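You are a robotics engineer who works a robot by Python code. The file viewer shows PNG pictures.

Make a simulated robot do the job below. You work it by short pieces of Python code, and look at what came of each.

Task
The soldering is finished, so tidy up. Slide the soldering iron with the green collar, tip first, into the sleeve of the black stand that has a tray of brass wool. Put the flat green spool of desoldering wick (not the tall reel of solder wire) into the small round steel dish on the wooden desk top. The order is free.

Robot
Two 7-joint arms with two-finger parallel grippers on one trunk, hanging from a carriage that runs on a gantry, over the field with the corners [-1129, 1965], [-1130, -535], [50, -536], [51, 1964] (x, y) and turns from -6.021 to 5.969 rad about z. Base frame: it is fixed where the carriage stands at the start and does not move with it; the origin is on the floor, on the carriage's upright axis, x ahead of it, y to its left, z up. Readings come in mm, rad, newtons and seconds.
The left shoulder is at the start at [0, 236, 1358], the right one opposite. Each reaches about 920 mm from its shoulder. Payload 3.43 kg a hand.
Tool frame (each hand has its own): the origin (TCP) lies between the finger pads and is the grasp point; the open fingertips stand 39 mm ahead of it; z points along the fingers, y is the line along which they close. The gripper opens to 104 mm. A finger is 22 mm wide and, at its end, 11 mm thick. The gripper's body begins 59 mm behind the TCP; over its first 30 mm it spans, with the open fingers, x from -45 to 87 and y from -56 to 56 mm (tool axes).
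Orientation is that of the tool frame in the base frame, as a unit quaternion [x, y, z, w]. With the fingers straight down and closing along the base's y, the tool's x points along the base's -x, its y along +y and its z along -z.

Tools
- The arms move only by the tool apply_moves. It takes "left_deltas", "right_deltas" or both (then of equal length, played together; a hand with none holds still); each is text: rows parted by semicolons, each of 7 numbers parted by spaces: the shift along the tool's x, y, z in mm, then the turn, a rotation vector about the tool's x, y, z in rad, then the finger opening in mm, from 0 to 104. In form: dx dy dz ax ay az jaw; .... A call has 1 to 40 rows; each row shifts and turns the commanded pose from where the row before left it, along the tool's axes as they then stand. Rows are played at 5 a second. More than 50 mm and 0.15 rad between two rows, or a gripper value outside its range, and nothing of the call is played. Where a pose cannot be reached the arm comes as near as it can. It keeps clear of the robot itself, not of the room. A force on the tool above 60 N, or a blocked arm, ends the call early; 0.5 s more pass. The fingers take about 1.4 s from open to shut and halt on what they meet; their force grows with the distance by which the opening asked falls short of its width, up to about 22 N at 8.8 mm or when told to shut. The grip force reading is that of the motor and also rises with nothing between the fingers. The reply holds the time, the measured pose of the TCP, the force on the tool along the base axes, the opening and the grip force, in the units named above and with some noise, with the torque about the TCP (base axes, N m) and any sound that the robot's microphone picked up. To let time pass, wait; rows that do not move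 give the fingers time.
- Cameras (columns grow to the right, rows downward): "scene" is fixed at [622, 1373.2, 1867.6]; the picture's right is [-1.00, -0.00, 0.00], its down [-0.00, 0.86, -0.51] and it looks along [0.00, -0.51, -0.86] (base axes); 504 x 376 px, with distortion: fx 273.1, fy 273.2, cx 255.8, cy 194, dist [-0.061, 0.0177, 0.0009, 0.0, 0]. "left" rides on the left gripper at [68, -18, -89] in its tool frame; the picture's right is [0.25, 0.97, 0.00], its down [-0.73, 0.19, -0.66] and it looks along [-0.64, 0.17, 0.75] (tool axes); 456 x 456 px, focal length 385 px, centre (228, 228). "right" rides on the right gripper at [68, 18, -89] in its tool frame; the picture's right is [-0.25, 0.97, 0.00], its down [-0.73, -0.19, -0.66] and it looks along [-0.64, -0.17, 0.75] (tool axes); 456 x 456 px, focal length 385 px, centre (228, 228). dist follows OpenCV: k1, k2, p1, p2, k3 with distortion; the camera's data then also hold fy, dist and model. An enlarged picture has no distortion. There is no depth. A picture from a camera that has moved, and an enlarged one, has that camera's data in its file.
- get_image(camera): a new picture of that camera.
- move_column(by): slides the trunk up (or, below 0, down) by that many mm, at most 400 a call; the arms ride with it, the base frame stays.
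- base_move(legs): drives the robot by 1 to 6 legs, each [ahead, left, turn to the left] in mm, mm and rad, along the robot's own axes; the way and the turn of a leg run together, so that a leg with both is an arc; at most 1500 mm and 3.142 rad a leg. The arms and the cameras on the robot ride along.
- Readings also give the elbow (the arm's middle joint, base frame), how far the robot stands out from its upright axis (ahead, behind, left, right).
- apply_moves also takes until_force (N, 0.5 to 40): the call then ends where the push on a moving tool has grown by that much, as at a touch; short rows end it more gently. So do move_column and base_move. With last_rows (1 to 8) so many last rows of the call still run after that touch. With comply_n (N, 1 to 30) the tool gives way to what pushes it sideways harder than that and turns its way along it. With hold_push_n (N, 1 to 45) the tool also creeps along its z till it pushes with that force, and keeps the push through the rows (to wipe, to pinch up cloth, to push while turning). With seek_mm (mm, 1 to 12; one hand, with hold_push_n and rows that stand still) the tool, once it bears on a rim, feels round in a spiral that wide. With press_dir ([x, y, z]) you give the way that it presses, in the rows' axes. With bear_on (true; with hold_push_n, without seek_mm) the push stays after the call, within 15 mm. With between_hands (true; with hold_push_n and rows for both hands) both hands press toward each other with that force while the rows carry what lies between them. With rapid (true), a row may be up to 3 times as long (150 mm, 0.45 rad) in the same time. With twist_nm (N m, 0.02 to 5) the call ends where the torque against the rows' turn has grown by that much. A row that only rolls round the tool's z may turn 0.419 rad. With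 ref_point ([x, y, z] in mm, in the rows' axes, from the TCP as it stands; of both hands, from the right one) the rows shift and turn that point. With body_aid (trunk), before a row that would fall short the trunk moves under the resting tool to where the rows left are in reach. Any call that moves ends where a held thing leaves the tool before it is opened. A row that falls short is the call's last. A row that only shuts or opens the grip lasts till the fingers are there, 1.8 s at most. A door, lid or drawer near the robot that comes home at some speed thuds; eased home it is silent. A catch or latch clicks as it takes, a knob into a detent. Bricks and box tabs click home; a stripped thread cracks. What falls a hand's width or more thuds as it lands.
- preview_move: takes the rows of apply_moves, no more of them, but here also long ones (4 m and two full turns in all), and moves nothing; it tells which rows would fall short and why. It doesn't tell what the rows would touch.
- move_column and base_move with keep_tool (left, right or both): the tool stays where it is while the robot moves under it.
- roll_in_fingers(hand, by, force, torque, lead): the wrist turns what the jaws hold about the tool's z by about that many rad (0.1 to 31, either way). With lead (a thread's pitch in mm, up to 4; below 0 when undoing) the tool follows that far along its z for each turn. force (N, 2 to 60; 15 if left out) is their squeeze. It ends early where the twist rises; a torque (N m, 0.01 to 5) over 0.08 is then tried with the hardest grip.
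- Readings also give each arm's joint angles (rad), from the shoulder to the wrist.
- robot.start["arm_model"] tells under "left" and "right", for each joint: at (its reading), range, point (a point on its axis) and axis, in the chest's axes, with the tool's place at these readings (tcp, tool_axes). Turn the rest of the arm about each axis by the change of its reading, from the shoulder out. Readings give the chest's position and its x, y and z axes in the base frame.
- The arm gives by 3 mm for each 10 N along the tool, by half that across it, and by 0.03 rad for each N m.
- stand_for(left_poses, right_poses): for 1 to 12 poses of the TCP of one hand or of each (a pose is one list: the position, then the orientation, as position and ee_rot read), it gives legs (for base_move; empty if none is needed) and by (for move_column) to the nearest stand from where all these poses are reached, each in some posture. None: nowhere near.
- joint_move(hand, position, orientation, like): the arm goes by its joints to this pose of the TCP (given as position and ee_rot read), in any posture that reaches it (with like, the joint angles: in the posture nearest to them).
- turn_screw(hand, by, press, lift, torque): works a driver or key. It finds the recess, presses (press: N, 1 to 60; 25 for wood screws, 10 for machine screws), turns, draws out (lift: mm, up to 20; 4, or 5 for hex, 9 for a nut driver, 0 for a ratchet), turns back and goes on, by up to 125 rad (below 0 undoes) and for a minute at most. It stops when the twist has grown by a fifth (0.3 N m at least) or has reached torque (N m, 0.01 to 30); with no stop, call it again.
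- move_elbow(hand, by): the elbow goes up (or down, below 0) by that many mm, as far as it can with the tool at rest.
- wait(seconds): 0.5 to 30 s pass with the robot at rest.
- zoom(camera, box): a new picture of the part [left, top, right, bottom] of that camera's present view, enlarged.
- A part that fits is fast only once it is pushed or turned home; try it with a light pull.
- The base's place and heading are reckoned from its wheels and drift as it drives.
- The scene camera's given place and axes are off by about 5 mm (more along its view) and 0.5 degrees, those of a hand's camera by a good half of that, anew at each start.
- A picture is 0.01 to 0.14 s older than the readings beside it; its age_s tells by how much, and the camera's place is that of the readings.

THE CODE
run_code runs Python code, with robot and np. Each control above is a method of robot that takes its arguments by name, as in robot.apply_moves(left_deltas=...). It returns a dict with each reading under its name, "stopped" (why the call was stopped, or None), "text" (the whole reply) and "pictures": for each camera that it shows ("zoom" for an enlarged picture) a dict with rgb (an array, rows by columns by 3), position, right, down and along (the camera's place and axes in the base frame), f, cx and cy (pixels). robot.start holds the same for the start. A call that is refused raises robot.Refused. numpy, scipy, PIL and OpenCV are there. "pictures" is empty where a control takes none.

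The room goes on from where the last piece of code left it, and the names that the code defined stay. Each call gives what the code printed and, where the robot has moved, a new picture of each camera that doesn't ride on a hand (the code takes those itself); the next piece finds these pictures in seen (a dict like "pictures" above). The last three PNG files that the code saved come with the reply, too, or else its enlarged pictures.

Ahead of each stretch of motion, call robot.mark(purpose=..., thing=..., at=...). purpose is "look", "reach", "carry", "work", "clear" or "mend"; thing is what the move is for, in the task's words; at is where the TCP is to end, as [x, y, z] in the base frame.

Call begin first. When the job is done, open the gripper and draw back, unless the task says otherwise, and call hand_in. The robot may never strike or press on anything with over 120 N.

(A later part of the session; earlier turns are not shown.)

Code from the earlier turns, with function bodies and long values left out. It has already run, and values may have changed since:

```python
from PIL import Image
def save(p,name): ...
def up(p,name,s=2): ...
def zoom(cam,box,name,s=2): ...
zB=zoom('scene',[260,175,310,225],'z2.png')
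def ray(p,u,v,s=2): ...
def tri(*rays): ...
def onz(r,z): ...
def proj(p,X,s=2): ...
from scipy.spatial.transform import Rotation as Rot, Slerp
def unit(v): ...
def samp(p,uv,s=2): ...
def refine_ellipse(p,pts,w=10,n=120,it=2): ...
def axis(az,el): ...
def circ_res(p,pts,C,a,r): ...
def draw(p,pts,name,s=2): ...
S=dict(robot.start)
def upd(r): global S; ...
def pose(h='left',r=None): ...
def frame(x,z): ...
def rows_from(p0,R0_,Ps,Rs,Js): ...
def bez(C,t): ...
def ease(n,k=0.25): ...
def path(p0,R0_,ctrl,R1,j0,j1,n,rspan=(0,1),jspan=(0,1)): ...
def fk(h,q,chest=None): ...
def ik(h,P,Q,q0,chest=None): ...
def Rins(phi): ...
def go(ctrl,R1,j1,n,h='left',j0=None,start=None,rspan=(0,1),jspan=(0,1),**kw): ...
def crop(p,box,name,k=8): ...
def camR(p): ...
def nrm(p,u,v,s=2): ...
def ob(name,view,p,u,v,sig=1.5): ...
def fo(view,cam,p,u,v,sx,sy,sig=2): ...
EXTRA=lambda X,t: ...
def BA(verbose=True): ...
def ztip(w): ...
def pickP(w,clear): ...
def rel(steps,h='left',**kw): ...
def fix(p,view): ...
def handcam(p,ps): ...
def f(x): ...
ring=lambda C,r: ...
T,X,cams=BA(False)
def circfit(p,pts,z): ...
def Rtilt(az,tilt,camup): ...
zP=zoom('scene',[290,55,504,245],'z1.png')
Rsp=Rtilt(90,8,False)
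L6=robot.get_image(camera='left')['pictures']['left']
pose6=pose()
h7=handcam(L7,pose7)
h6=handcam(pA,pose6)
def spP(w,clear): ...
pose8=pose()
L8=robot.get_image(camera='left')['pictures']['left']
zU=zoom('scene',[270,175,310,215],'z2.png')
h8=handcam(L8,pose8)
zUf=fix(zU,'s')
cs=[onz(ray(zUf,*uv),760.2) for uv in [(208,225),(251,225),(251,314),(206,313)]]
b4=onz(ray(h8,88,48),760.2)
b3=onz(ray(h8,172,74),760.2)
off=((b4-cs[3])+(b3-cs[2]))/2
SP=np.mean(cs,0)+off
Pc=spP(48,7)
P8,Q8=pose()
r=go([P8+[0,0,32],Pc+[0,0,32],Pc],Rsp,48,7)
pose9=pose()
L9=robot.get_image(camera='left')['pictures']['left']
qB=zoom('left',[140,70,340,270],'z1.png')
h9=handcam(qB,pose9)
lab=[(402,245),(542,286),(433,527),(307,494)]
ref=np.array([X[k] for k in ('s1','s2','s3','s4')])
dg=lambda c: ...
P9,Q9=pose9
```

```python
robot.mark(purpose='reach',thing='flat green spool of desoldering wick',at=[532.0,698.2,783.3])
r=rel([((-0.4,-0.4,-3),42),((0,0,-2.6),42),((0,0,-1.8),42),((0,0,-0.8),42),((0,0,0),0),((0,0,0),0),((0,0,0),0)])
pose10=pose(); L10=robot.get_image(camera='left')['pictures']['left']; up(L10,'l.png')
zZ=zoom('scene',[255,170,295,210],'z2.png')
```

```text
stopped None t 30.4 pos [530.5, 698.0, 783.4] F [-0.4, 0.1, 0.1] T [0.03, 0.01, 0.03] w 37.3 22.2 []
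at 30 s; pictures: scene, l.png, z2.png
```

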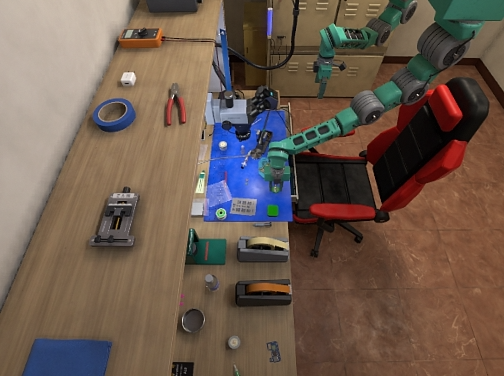

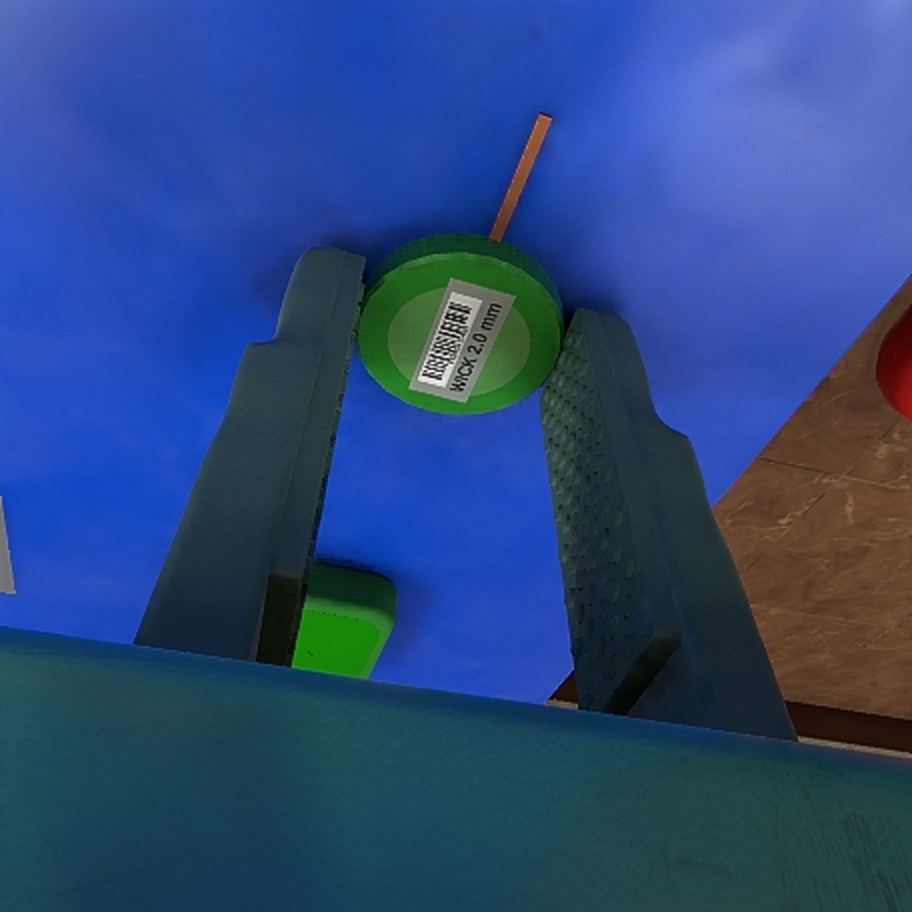

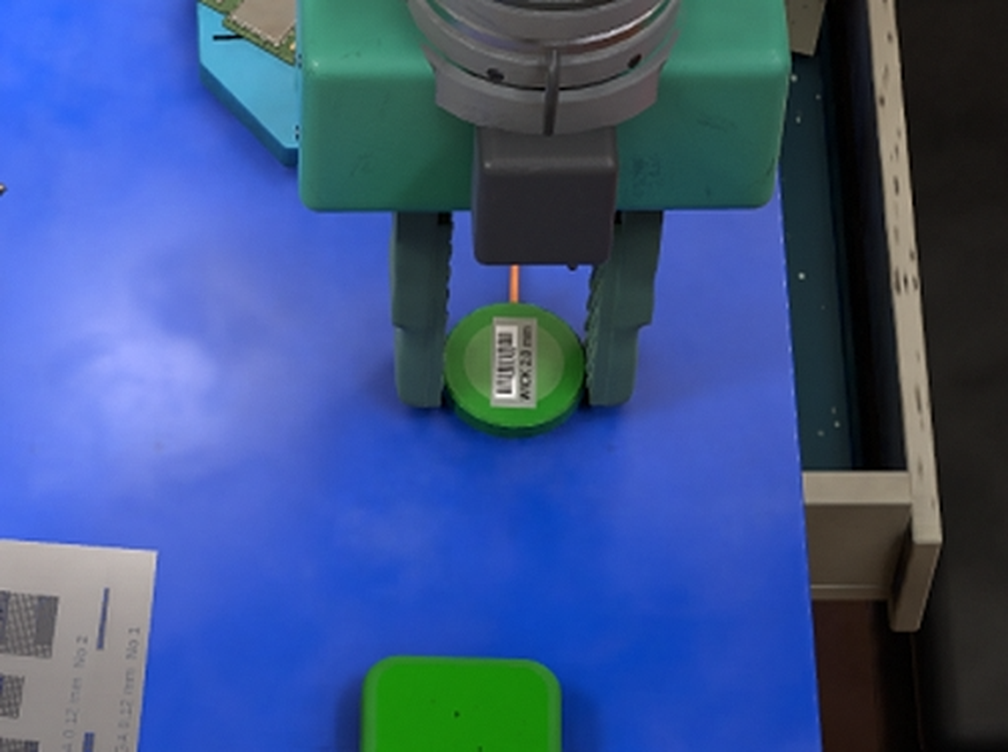

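```python
A,res=tri(ray(handcam(L6,pose6),522,425),ray(handcam(L8,pose8),822,228),ray(fix(zB,'s'),878,505)); print('armrest front',A,res)
zPf=fix(zP,'s'); za=A[2]+5
a1=onz(ray(zPf,415,617),za); a2=onz(ray(zPf,338,305),za); print(a1,a2,onz(ray(zPf,175,607),za)); yc=(a1[1]+a2[1])/2
def ony(r_,y): o,d=r_; return o+d*(y-o[1])/d[1]
for nm,uv in [('pillow top',(725,180)),('head front top',(800,150)),('head back top',(850,140))]: print(nm,ony(ray(zPf,*uv),yc))
qR=np.array(S['right_joint angles']); ptsR=fk('right',qR,[0,0,1356])[2]; print(ptsR)
def Vm(t): return np.array([[np.sin(t)/t,-(1-np.cos(t))/t],[(1-np.cos(t))/t,np.sin(t)/t]]) if abs(t)>1e-9 else np.eye(2)
def R2(t): return np.array([[np.cos(t),-np.sin(t)],[np.sin(t),np.cos(t)]])
turn=-np.radians(62); b1=np.array([30,740.]); b2=np.array([42,1200.]); v=np.linalg.solve(Vm(turn),b2-b1); print(v)
for t in np.linspace(0,1,7):
    b=b1+Vm(turn*t)@v*t; print(b,'link',b+R2(turn*t)@ptsR[2][:2],'elbow',b+R2(turn*t)@ptsR[3][:2],'hand',b+R2(turn*t)@[440,490])
Rd=Rtilt(0,8,False); Rz=Rot.from_rotvec([0,0,-turn])
q=np.array(S['left_joint angles'])
for P in ([700,1271,915],[855,1271,860],[855,1271,782]):
    q,e=ik('left',Rz.apply(np.array(P)-[*b2,0]),Rz*Rd,q,[0,0,1356]); print(q,e)
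```

```text
armrest front [358.458 754.4   657.216] [4.8, 7.1, 3.4]
[ 42.513 767.199 662.216] [ 43.48  222.557 662.216] [351.662 751.948 662.216]
pillow top [-166.057  494.878 1127.6  ]
head front top [-218.244  494.878 1164.349]
head back top [-259.869  494.878 1175.986]
[[   0.    -235.9   1458.8  ]
 [   0.    -235.9   1356.   ]
 [ -70.443 -294.747 1222.917]
 [  47.656 -196.137 1160.571]
 [ 144.191 -115.443 1169.245]
 [ 327.408   37.673 1261.927]
 [ 327.47    37.699 1191.927]]
[-238.078  420.705]
[ 30. 740.] link [-40.443 445.253] elbow [ 77.656 543.863] hand [ 470. 1230.]
[ -3.159 813.306] link [-125.33   535.976] elbow [  8.542 611.802] hand [ 517.598 1216.434]
[-22.631 891.372] link [-192.567  640.454] elbow [-47.265 691.037] hand [ 561.99  1194.551]
[-27.785 971.664] link [-239.972  755.298] elbow [-87.953 778.997] hand [ 601.738 1165.059]
[ -18.452 1051.578] link [-266.009  876.782] elbow [-112.205  872.829] hand [ 635.55  1128.916]
[   5.064 1128.522] link [-269.832 1000.966] elbow [-119.231  969.489] hand [ 662.331 1087.295]
[  42. 1200.] link [-251.317 1123.822] elbow [-108.806 1065.841] hand [ 681.212 1041.544]
[ 0.987 -0.421  0.93   1.272  0.656 -2.014  0.762] 0.010119036542533799
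[ 1.013  0.354  0.48   0.699  0.496 -1.672  0.576] 0.011640026646054291
[ 1.013  0.53   0.248  0.532  0.383 -1.385  0.466] 0.006492179557873899
at 30 s; pictures: none, as the robot has not moved
```

```python
robot.mark(purpose='carry',thing='flat green spool of desoldering wick',at=[855.,1271.,782.])
P10,Q10=pose()
r=go([P10+[-5,0,120],np.array([568,800,930.])],Rd,0,16,rspan=(0.08,1))
assert r['stopped'] is None and r['left_gripper_width']>33
L11=robot.get_image(camera='left')['pictures']['left']; up(L11,'z1.png')
r=upd(robot.base_move(legs=[[42,471,0]])); print(r['text'])
pose12=pose(); L12=robot.get_image(camera='left')['pictures']['left']; up(L12,'l.png')
```

```text
stopped None t 34.1 pos [570.9 801.1 929.7] err [ 2.9  1.1 -0.3] rot err [ 0. -0.  0.] F [-0.9, 0.6, -0.1] T [0.01, 0.01, -0.05] w 37.3 22.0 [0.506, 0.506, 0.621, 0.449, 0.606, -1.747, 0.03]
t: 37.2
left_position: [620.9, 1263.5, 930.5]
left_ee_rot: [0.005, 0.997, 0.0, 0.071]
left_wrist_force: [-0.1, 0.3, 0.2]
left_ft_torque: [-0.01, -0.02, 0.0]
left_gripper_width: 37.3
left_grip_force: 21.9
left_joint angles: [0.508, 0.506, 0.62, 0.449, 0.606, -1.747, 0.03]
left_elbow: [259.3, 1085.1, 1181.3]
right_position: [372.7, 767.2, 1047.6]
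right_ee_rot: [0.005, 1.0, 0.001, 0.0]
right_wrist_force: [-0.4, -0.7, 0.2]
right_ft_torque: [0.0, -0.02, 0.01]
right_gripper_width: 104.1
right_grip_force: 0.1
right_joint angles: [-0.696, -0.604, 1.562, 0.983, 1.004, -2.525, 1.7]
right_elbow: [88.5, 534.9, 1160.5]
trunk travel left (down, up): [-369.0, 271.0]
robot x, y, heading: [46.0, 731.4, -0.016]
stands out: [605.0, 160.0, 595.0, 381.0]
chest position: [44.3, 733.5, 1354.9]
chest axes: [[0.9999, -0.0125, 0.0], [0.0125, 0.9999, 0.0002], [0.0, -0.0002, 1.0]]
at 37 s; pictures: scene, z1.png, l.png
```

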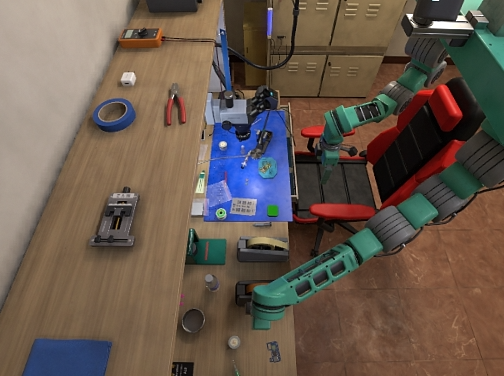

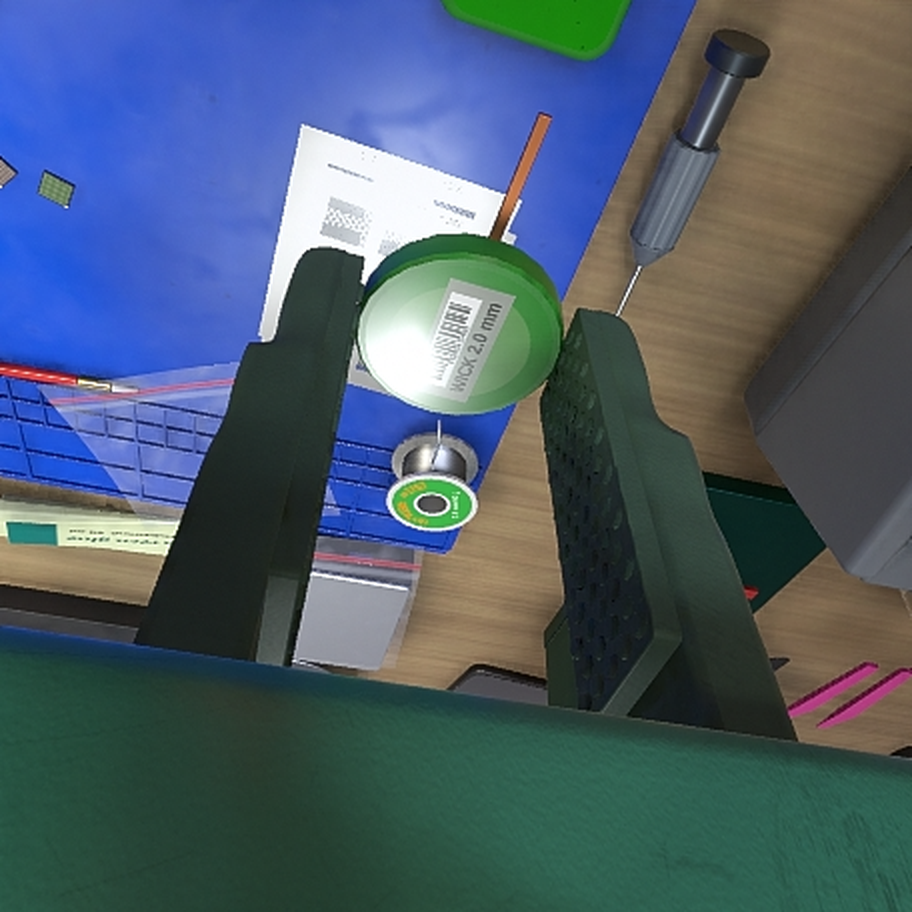

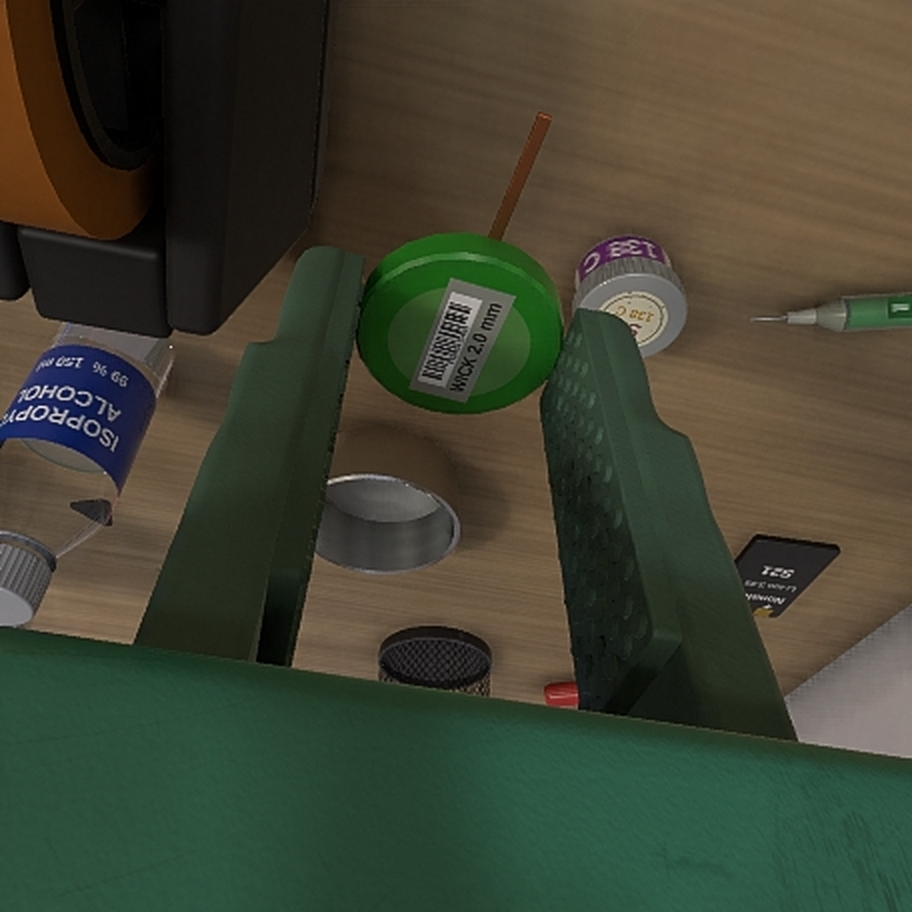

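```python
sA=zoom('left',[140,195,250,305],'z1.png')
h0=-0.013; b0=np.array([45.,732.5]); b1=np.array([43,880.]); b2=np.array([42,1195.]); turn=np.radians(-63)-h0
l1=R2(-h0)@(b1-b0); l2=np.linalg.solve(Vm(turn),R2(-h0)@(b2-b1)); print(l1,l2,turn)
r=upd(robot.base_move(legs=[[float(l1[0]),float(l1[1]),0],[float(l2[0]),float(l2[1]),float(turn)]],keep_tool='left')); print(r['text'])
pose13=pose(); L13=robot.get_image(camera='left')['pictures']['left']; up(L13,'l.png')
sB=zoom('left',[140,195,250,305],'z1.png')
zA2=zoom('scene',[165,265,305,376],'z2.png')
```

```text
[ -3.917 147.462] [-175.695  280.578] -1.0865574287564277
t: 49.6
left_position: [619.5, 1262.0, 930.5]
left_ee_rot: [0.002, 0.997, -0.001, 0.072]
left_wrist_force: [0.1, -0.4, -1.0]
left_ft_torque: [0.0, -0.02, 0.0]
left_gripper_width: 37.3
left_grip_force: 22.0
left_joint angles: [0.984, -0.916, 1.271, 1.384, 0.621, -1.948, 0.74]
left_elbow: [213.3, 1306.4, 1115.2]
right_position: [223.8, 918.6, 1045.7]
right_ee_rot: [0.521, 0.854, 0.0, 0.001]
right_wrist_force: [-0.4, -0.1, -0.3]
right_ft_torque: [0.01, -0.02, -0.03]
right_gripper_width: 104.1
right_grip_force: 0.1
right_joint angles: [-0.696, -0.606, 1.571, 0.979, 1.009, -2.532, 1.705]
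right_elbow: [-111.2, 1060.4, 1157.6]
trunk travel left (down, up): [-366.0, 274.0]
robot x, y, heading: [38.9, 1193.7, -1.097]
stands out: [383.0, 160.0, 586.0, 381.0]
chest position: [39.7, 1191.4, 1353.5]
chest axes: [[0.457, -0.8895, -0.0001], [0.8895, 0.457, 0.0], [0.0001, -0.0001, 1.0]]
at 50 s; pictures: scene, l.png, z1.png, z2.png
```

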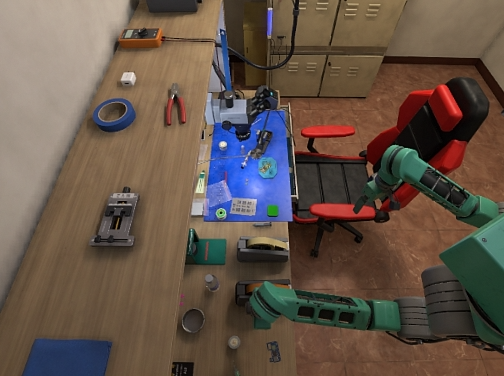

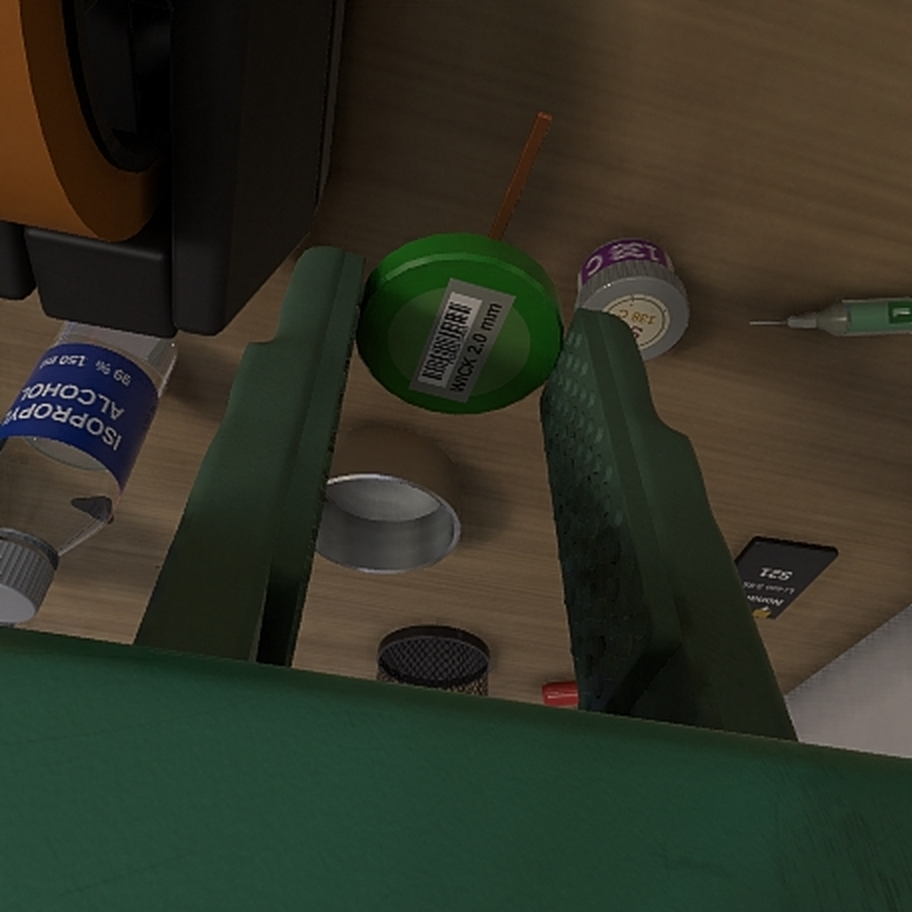

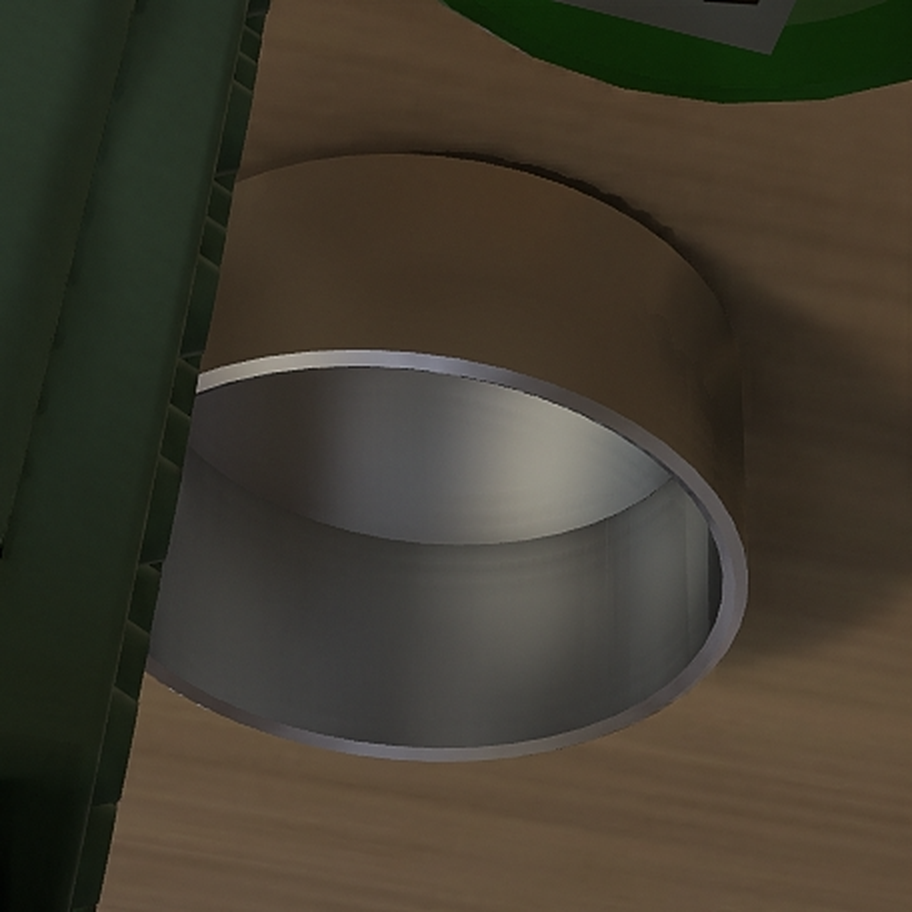

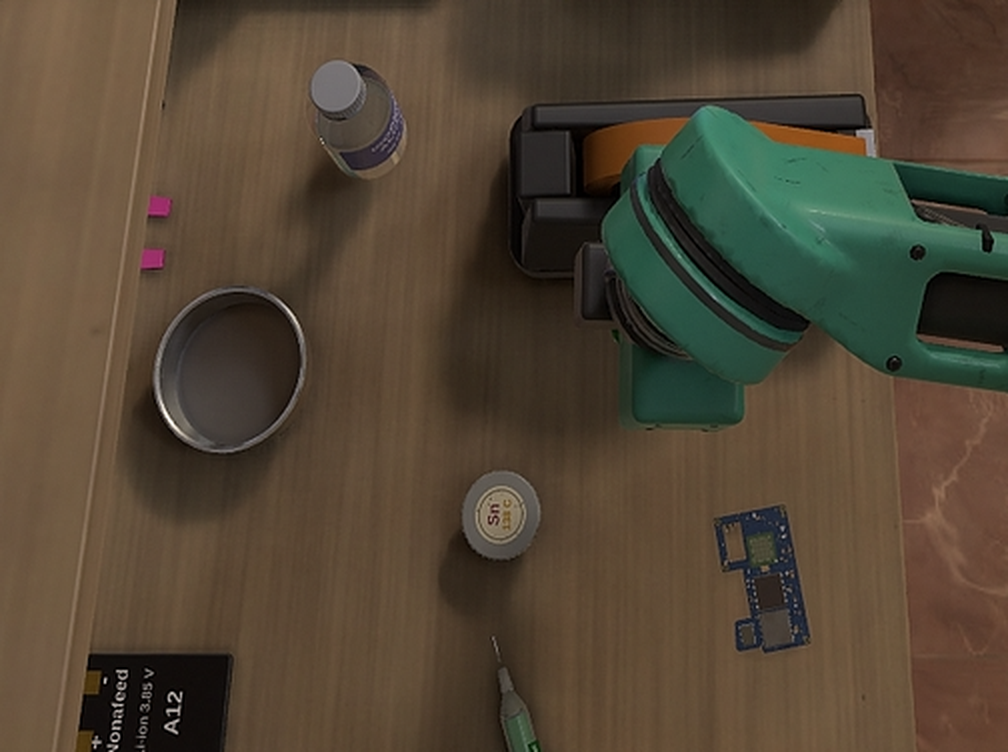

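```python
h13=handcam(sB,pose13)
orim=[(200,375),(280,355),(365,350),(470,361),(570,391),(660,441),(725,505),(748,580),(725,655),(650,715),(550,750),(440,761),(330,750),(230,720),(150,675)]
irim=[(198,393),(280,372),(365,366),(470,377),(560,404),(645,452),(705,515),(722,580),(700,648),(630,703),(540,735),(440,747),(330,738),(230,706)]
floor=[(195,457),(250,495),(330,527),(460,545),(560,533),(630,508),(675,478)]
base=[(238,182),(310,160),(400,153),(500,164),(600,200),(670,245),(715,295)]
for z in (778,782,786,790): print(z,circfit(h13,orim,z),circfit(h13,irim,z))
for z in (749,751,753,755): print(z,circfit(h13,floor,z),circfit(h13,base,z))
P10,Q10=pose10; h10=handcam(L10,pose10)
c=np.array([onz(ray(h10,*uv),760.3) for uv in [(451,278),(516,297),(466,403),(409,389)]]); sp_t=Q10.inv().apply(c.mean(0)-[0,0,7]-P10); print(dg(c),sp_t, Q10.inv().apply(onz(ray(h10,545,114),753.6)-P10))
P13,Q13=pose()
print(robot.preview_move(left_deltas=rows_from(P13,Q13,[np.array([855,1271,840.]),np.array([858,1271,780.])],[Rd,Rd],[0,0]))['text'])
```

```text
778 (array([ 863.436, 1274.143,   43.413]), np.float64(0.16459789463057636)) (array([ 863.216, 1273.735,   40.392]), np.float64(0.3244305456668333))
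782 (array([ 857.83 , 1273.627,   42.671]), np.float64(0.16178694081539963)) (array([ 857.614, 1273.227,   39.702]), np.float64(0.3188900174471675))
786 (array([ 852.225, 1273.112,   41.93 ]), np.float64(0.15897598700021537)) (array([ 852.013, 1272.718,   39.012]), np.float64(0.3133494892274989))
790 (array([ 846.62 , 1272.596,   41.189]), np.float64(0.15616503318506467)) (array([ 846.411, 1272.209,   38.322]), np.float64(0.3078089610078003))
749 (array([ 857.997, 1273.048,   39.037]), np.float64(0.09007534992123023)) (array([ 857.733, 1273.729,   40.328]), np.float64(0.05813732171343341))
751 (array([ 855.545, 1272.827,   38.74 ]), np.float64(0.089390948010514)) (array([ 855.283, 1273.503,   40.021]), np.float64(0.05769558827472212))
753 (array([ 853.092, 1272.606,   38.444]), np.float64(0.08870654609980062)) (array([ 852.832, 1273.277,   39.715]), np.float64(0.05725385483597834))
755 (array([ 850.639, 1272.385,   38.147]), np.float64(0.0880221441890926)) (array([ 850.381, 1273.051,   39.408]), np.float64(0.05681212139733433))
28.837975966562226 [ 0.723  0.226 30.312] [40.599  2.424 24.215]
every row is in reach
at 50 s; pictures: scene
```

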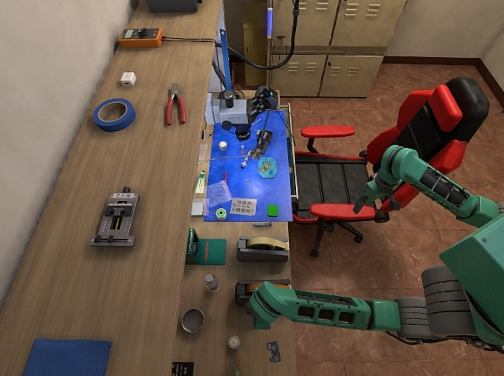

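```python
DC=np.array([854.3,1273.2,752.])
Pd=DC+[4.5,0,0]-Rd.apply(sp_t); print(Pd)
robot.mark(purpose='carry',thing='flat green spool of desoldering wick',at=list(map(float,Pd)))
Ph=Pd+[0,0,46]
r=go([np.array([750,1272,880.]),Ph+[0,0,50],Ph],Rd,0,12)
pose14=pose(); L14=robot.get_image(camera='left')['pictures']['left']; up(L14,'l.png')
sC=zoom('left',[115,10,335,230],'z1.png')
```

```text
[ 855.298 1272.974  782.118]
stopped None t 52.5 pos [ 853.9 1273.2  827.8] err [-1.398  0.226 -0.318] rot err [0.004 0.004 0.002] F [0.6, 0.0, -0.1] T [0.02, -0.02, -0.01] w 37.3 21.9 [1.051, 0.351, 0.62, 0.429, 0.431, -1.497, 0.48]
at 52 s; pictures: scene, l.png, z1.png
```

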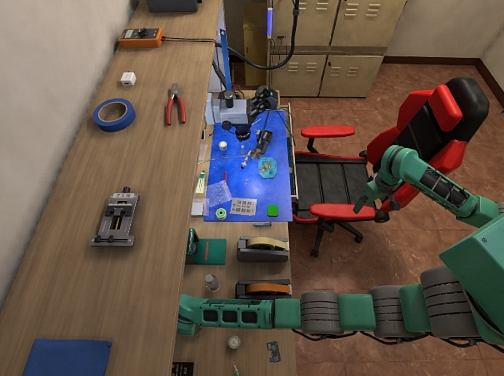

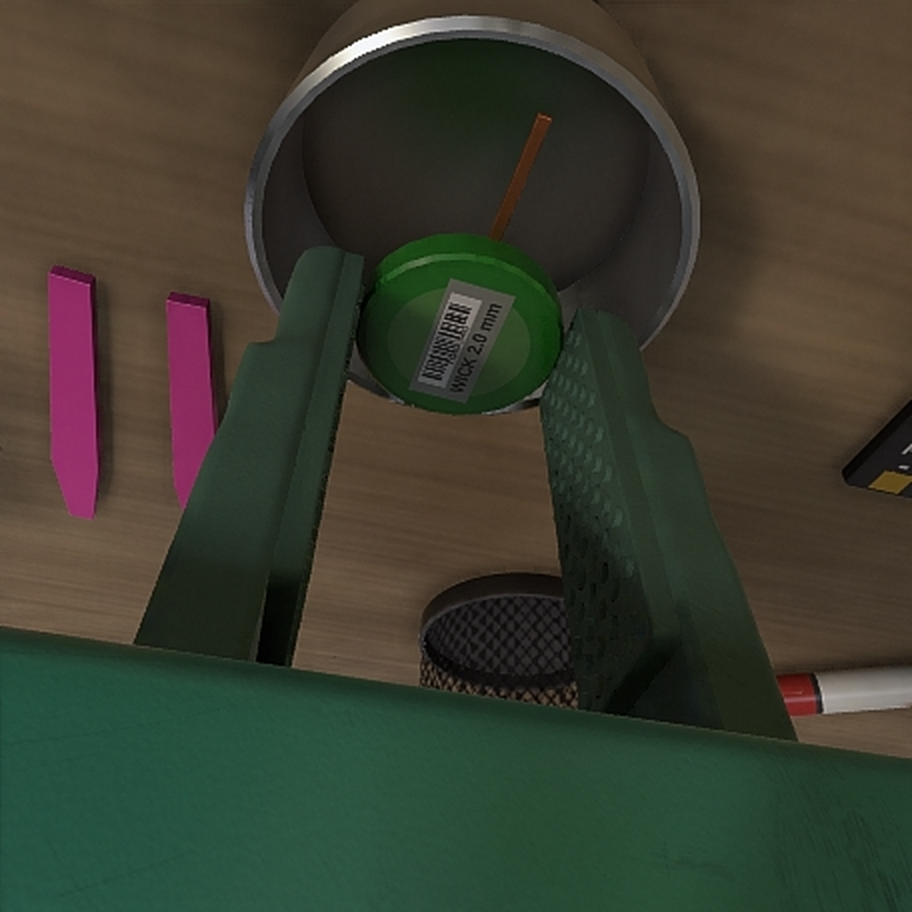

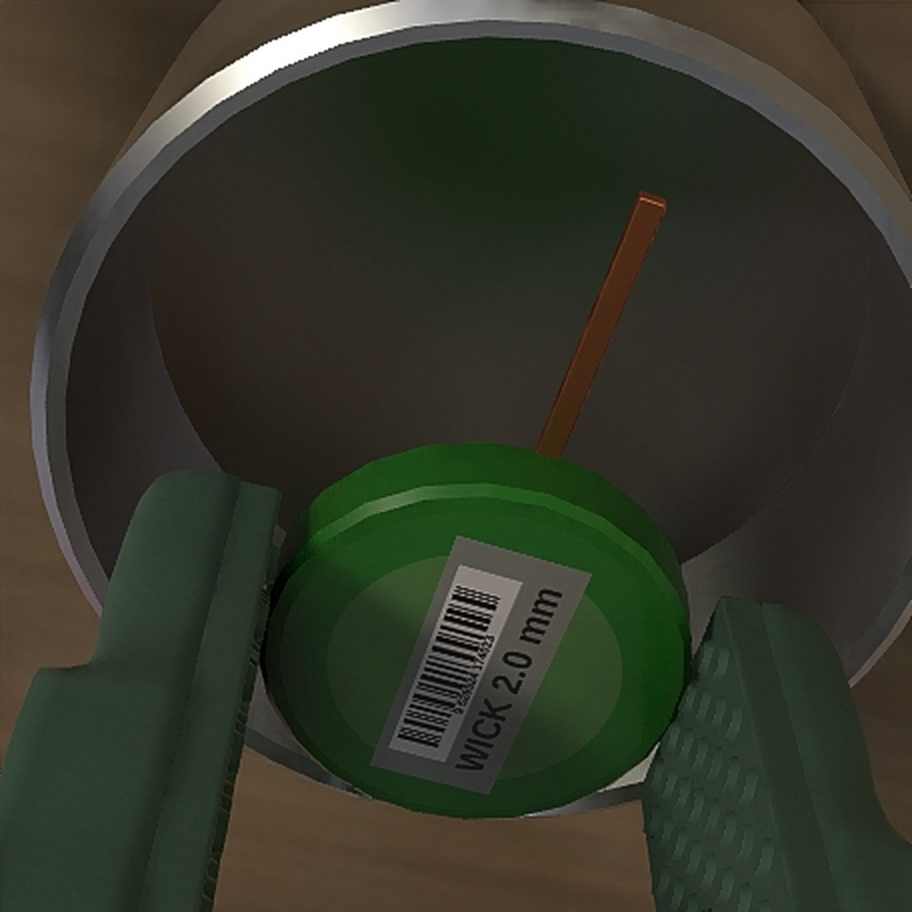

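```python
h14=handcam(sC,pose14)
ir2=[(104,570),(72,480),(66,400),(80,305),(130,210),(210,125),(300,75),(400,45),(500,37),(600,48),(700,82),(800,150),(870,225),(910,290),(615,789)]
fl2=[(150,260),(158,345),(185,415),(220,468),(700,556),(770,505),(825,435),(858,360)]
for z in (782,784,786,788): print(z,circfit(h14,ir2,z),circfit(h13,irim,z))
for z in (750,752,754,756): print(z,circfit(h14,fl2,z),circfit(h13,floor,z))
P,Q=pose14; print('spool',P+Q.apply(sp_t))
```

```text
782 (array([ 854.296, 1273.622,   40.058]), np.float64(0.15606509303111887)) (array([ 857.614, 1273.227,   39.702]), np.float64(0.3188900174471675))
784 (array([ 852.986, 1273.334,   39.433]), np.float64(0.15363121455779713)) (array([ 854.814, 1272.972,   39.357]), np.float64(0.3161197533373039))
786 (array([ 851.676, 1273.047,   38.809]), np.float64(0.1511973360845222)) (array([ 852.013, 1272.718,   39.012]), np.float64(0.3133494892274989))
788 (array([ 850.367, 1272.759,   38.184]), np.float64(0.14876345761122234)) (array([ 849.212, 1272.464,   38.667]), np.float64(0.31057922511766195))
750 (array([ 853.971, 1273.843,   38.187]), np.float64(0.10115517089252346)) (array([ 856.771, 1272.938,   38.888]), np.float64(0.08973314896586458))
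752 (array([ 852.927, 1273.61 ,   37.711]), np.float64(0.09989265618653106)) (array([ 854.318, 1272.717,   38.592]), np.float64(0.08904874705520313))
754 (array([ 851.883, 1273.377,   37.234]), np.float64(0.0986301414804636)) (array([ 851.866, 1272.496,   38.295]), np.float64(0.08836434514445392))
756 (array([ 850.839, 1273.144,   36.757]), np.float64(0.0973676267743931)) (array([ 849.413, 1272.274,   37.999]), np.float64(0.08767994323379237))
spool [ 857.295 1273.302  797.669]
at 52 s; pictures: none, as the robot has not moved
```

```python
steps=[((-0.1,0,-5),0)]*7+[((0,0,-3.5),0),((0,0,-2),0)]+[((0,0,-1),0)]*8
r=rel(steps,until_force=2.0)
pose15=pose(); print('spool',pose15[0]+pose15[1].apply(sp_t))
L15=robot.get_image(camera='left')['pictures']['left']; up(L15,'l.png')
```

```text
stopped stopped in row 15 (left hand): the force on the tool changed by as much as was asked; the commanded pose now lies on the row's line, as far along as the tool got t 55.9 pos [854.5, 1272.1, 784.9] F [0.3, -0.2, 0.4] T [0.04, 0.0, -0.02] w 37.3 22.0 []
spool [ 857.895 1272.262  754.77 ]
at 56 s; pictures: scene, l.png
```

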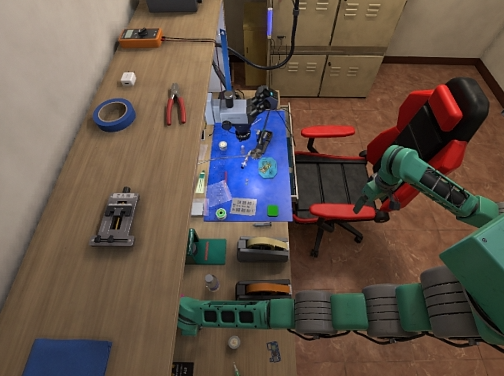

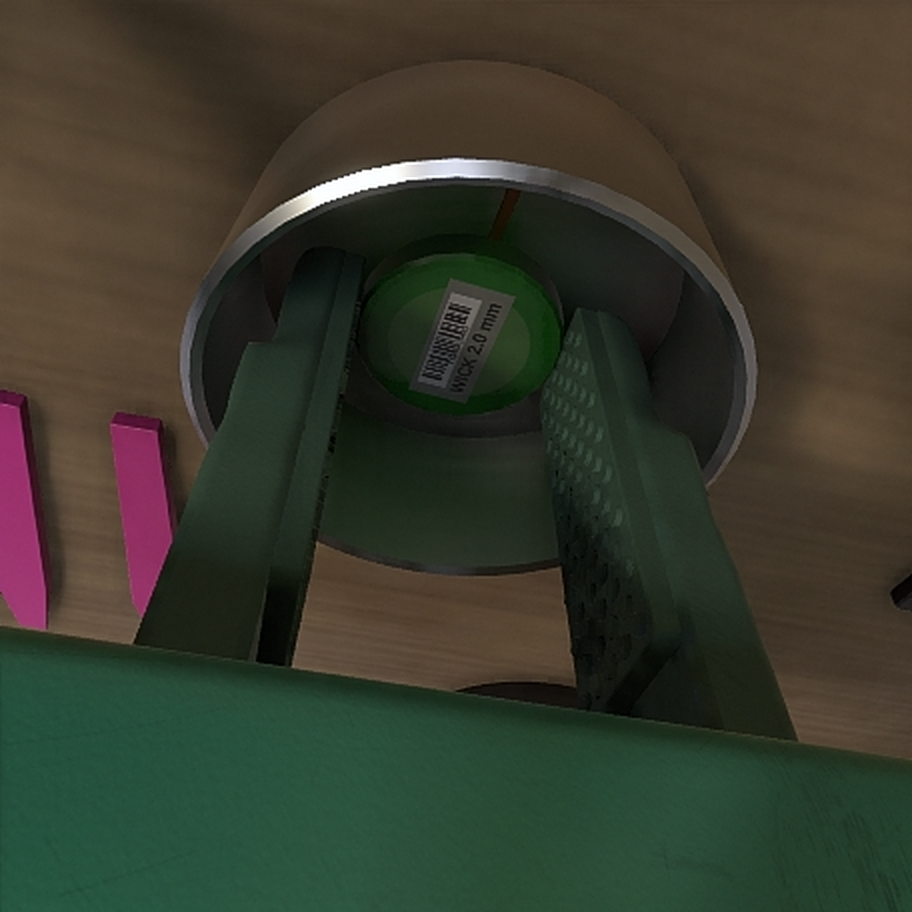

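```python
P,Q=pose(); Pe=np.array([640,1280,925.])
robot.mark(purpose='clear',thing='flat green spool of desoldering wick',at=list(map(float,Pe)))
Ps=[P,P]+[P+[-0.06*h,0,h] for h in (3,10,22,40)]; Js=[41.5]*6
Pu=Ps[-1]; C=[Pu,Pu+[-3,0,50],Pe]; tt=np.linspace(0,1,300); Bz=np.array([bez(C,t) for t in tt]); Ln=np.r_[0,np.cumsum(np.linalg.norm(np.diff(Bz,axis=0),axis=1))]
v=np.array([22,27,32,34,34,34,30,22,13,5.]); ss=np.cumsum(v)/v.sum()
for s_ in ss: Ps.append(bez(C,np.interp(s_*Ln[-1],Ln,tt))); Js.append(41.5+(80-41.5)*s_)
r=upd(robot.apply_moves(left_deltas=rows_from(P,Q,Ps,[Q]*len(Ps),Js))); print(r['text'])
f1=zoom('scene',[165,295,225,345],'z1.png')
f2=zoom('scene',[235,102,305,165],'z2.png')
f3=zoom('scene',[180,90,310,230],'z3.png')
```

```text
t: 60.1
left_position: [639.1, 1280.4, 922.9]
left_ee_rot: [0.001, 0.997, 0.0, 0.071]
left_wrist_force: [0.7, 0.4, 0.2]
left_ft_torque: [-0.02, 0.01, -0.02]
left_gripper_width: 80.5
left_grip_force: 0.1
left_joint angles: [1.04, -0.869, 1.319, 1.262, 0.609, -1.911, 0.67]
left_elbow: [229.6, 1301.1, 1119.1]
right_position: [224.0, 918.5, 1045.7]
right_ee_rot: [0.521, 0.854, 0.0, 0.001]
right_wrist_force: [-0.2, -0.1, 0.0]
right_ft_torque: [0.02, -0.01, 0.01]
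right_gripper_width: 104.1
right_grip_force: 0.0
right_joint angles: [-0.696, -0.606, 1.571, 0.979, 1.009, -2.532, 1.705]
right_elbow: [-111.2, 1060.4, 1157.6]
left joints allow a turn about the tool's z of: [3.84, -2.269]
trunk travel left (down, up): [-366.0, 274.0]
robot x, y, heading: [38.9, 1193.7, -1.097]
stands out: [384.0, 160.0, 612.0, 381.0]
chest position: [39.9, 1191.3, 1353.5]
chest axes: [[0.457, -0.8895, 0.0001], [0.8895, 0.457, 0.0001], [-0.0001, 0.0, 1.0]]
at 60 s; pictures: scene, z1.png, z2.png, z3.png
```

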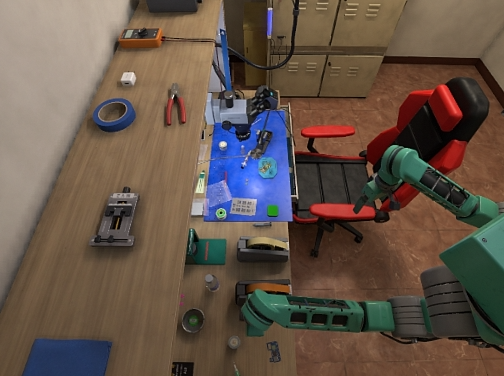

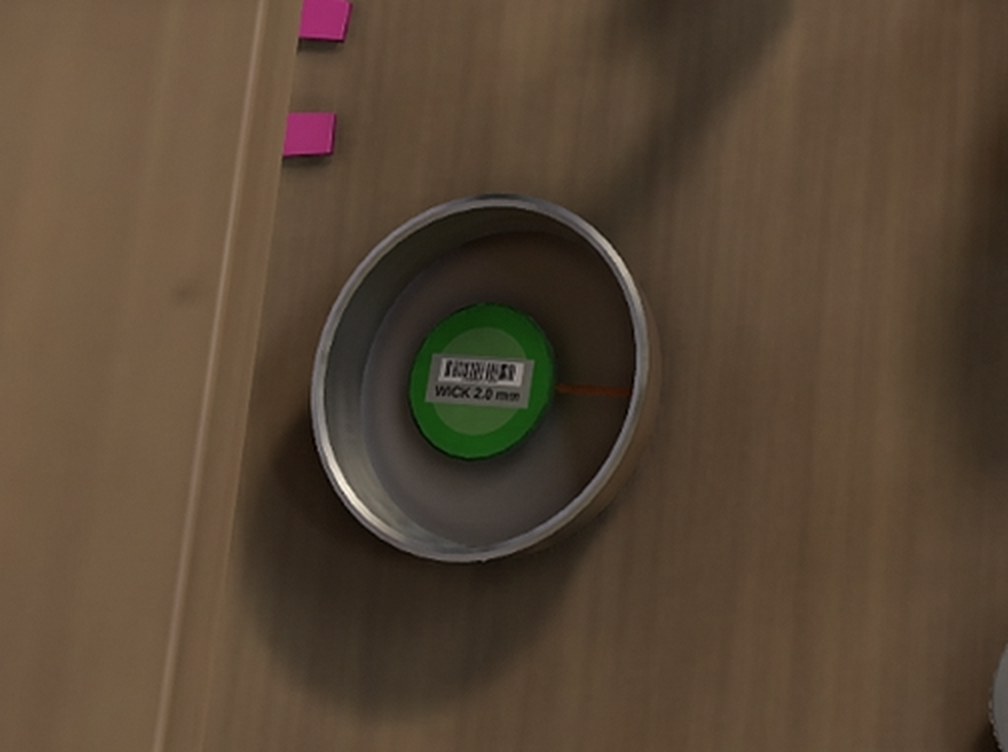

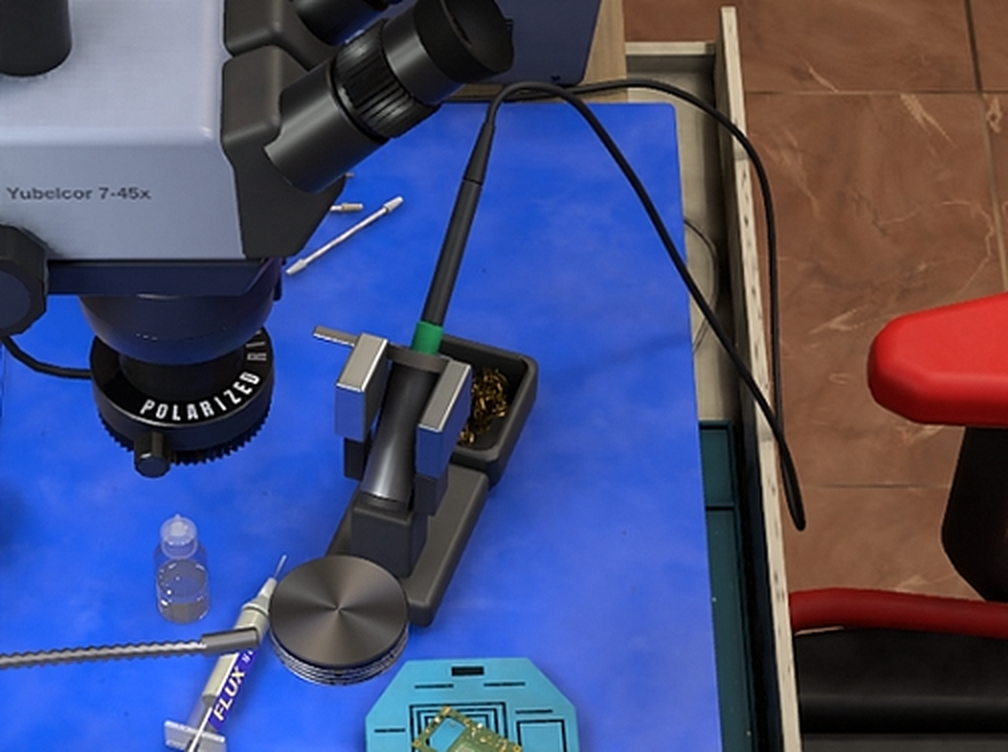

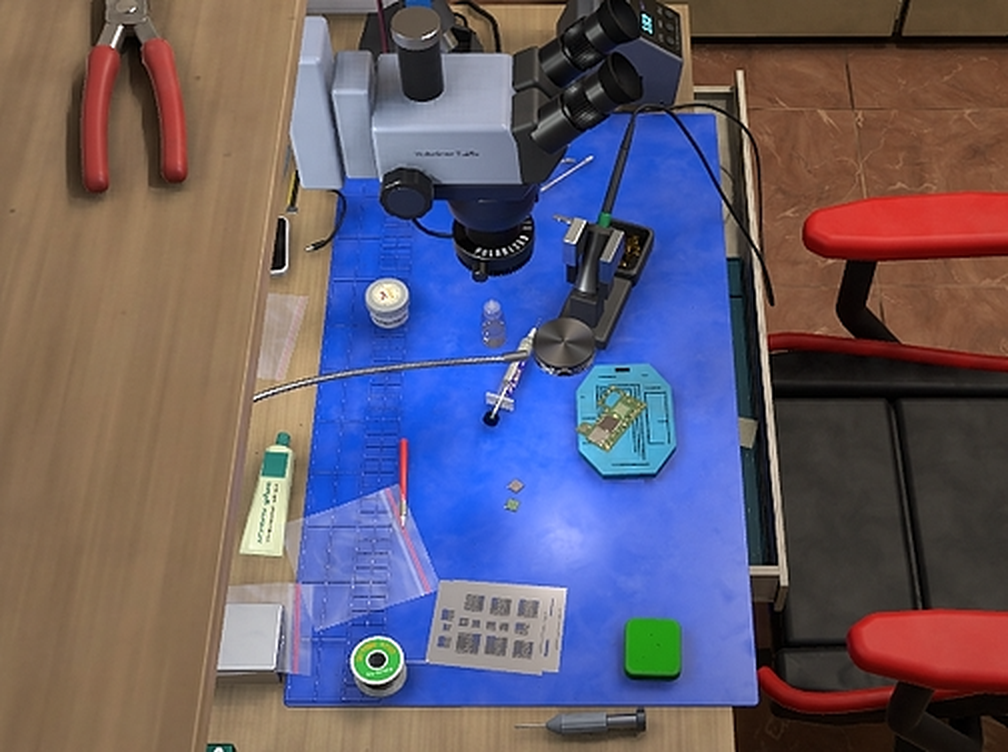

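```python
f4=zoom('scene',[262,80,292,110],'z1.png')
Image.open('z1.png').rotate(-90,expand=True).save('z1.png')
```

```text
at 60 s; pictures: z1.png
```

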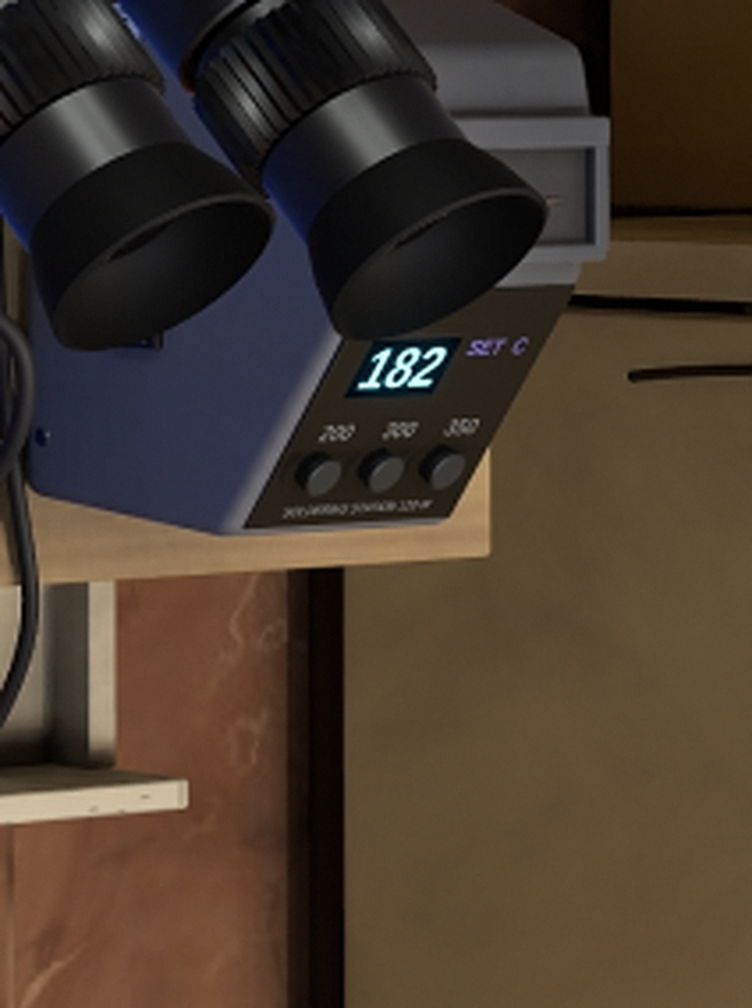

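Request:
hand_in()

```text
Handed in.
```

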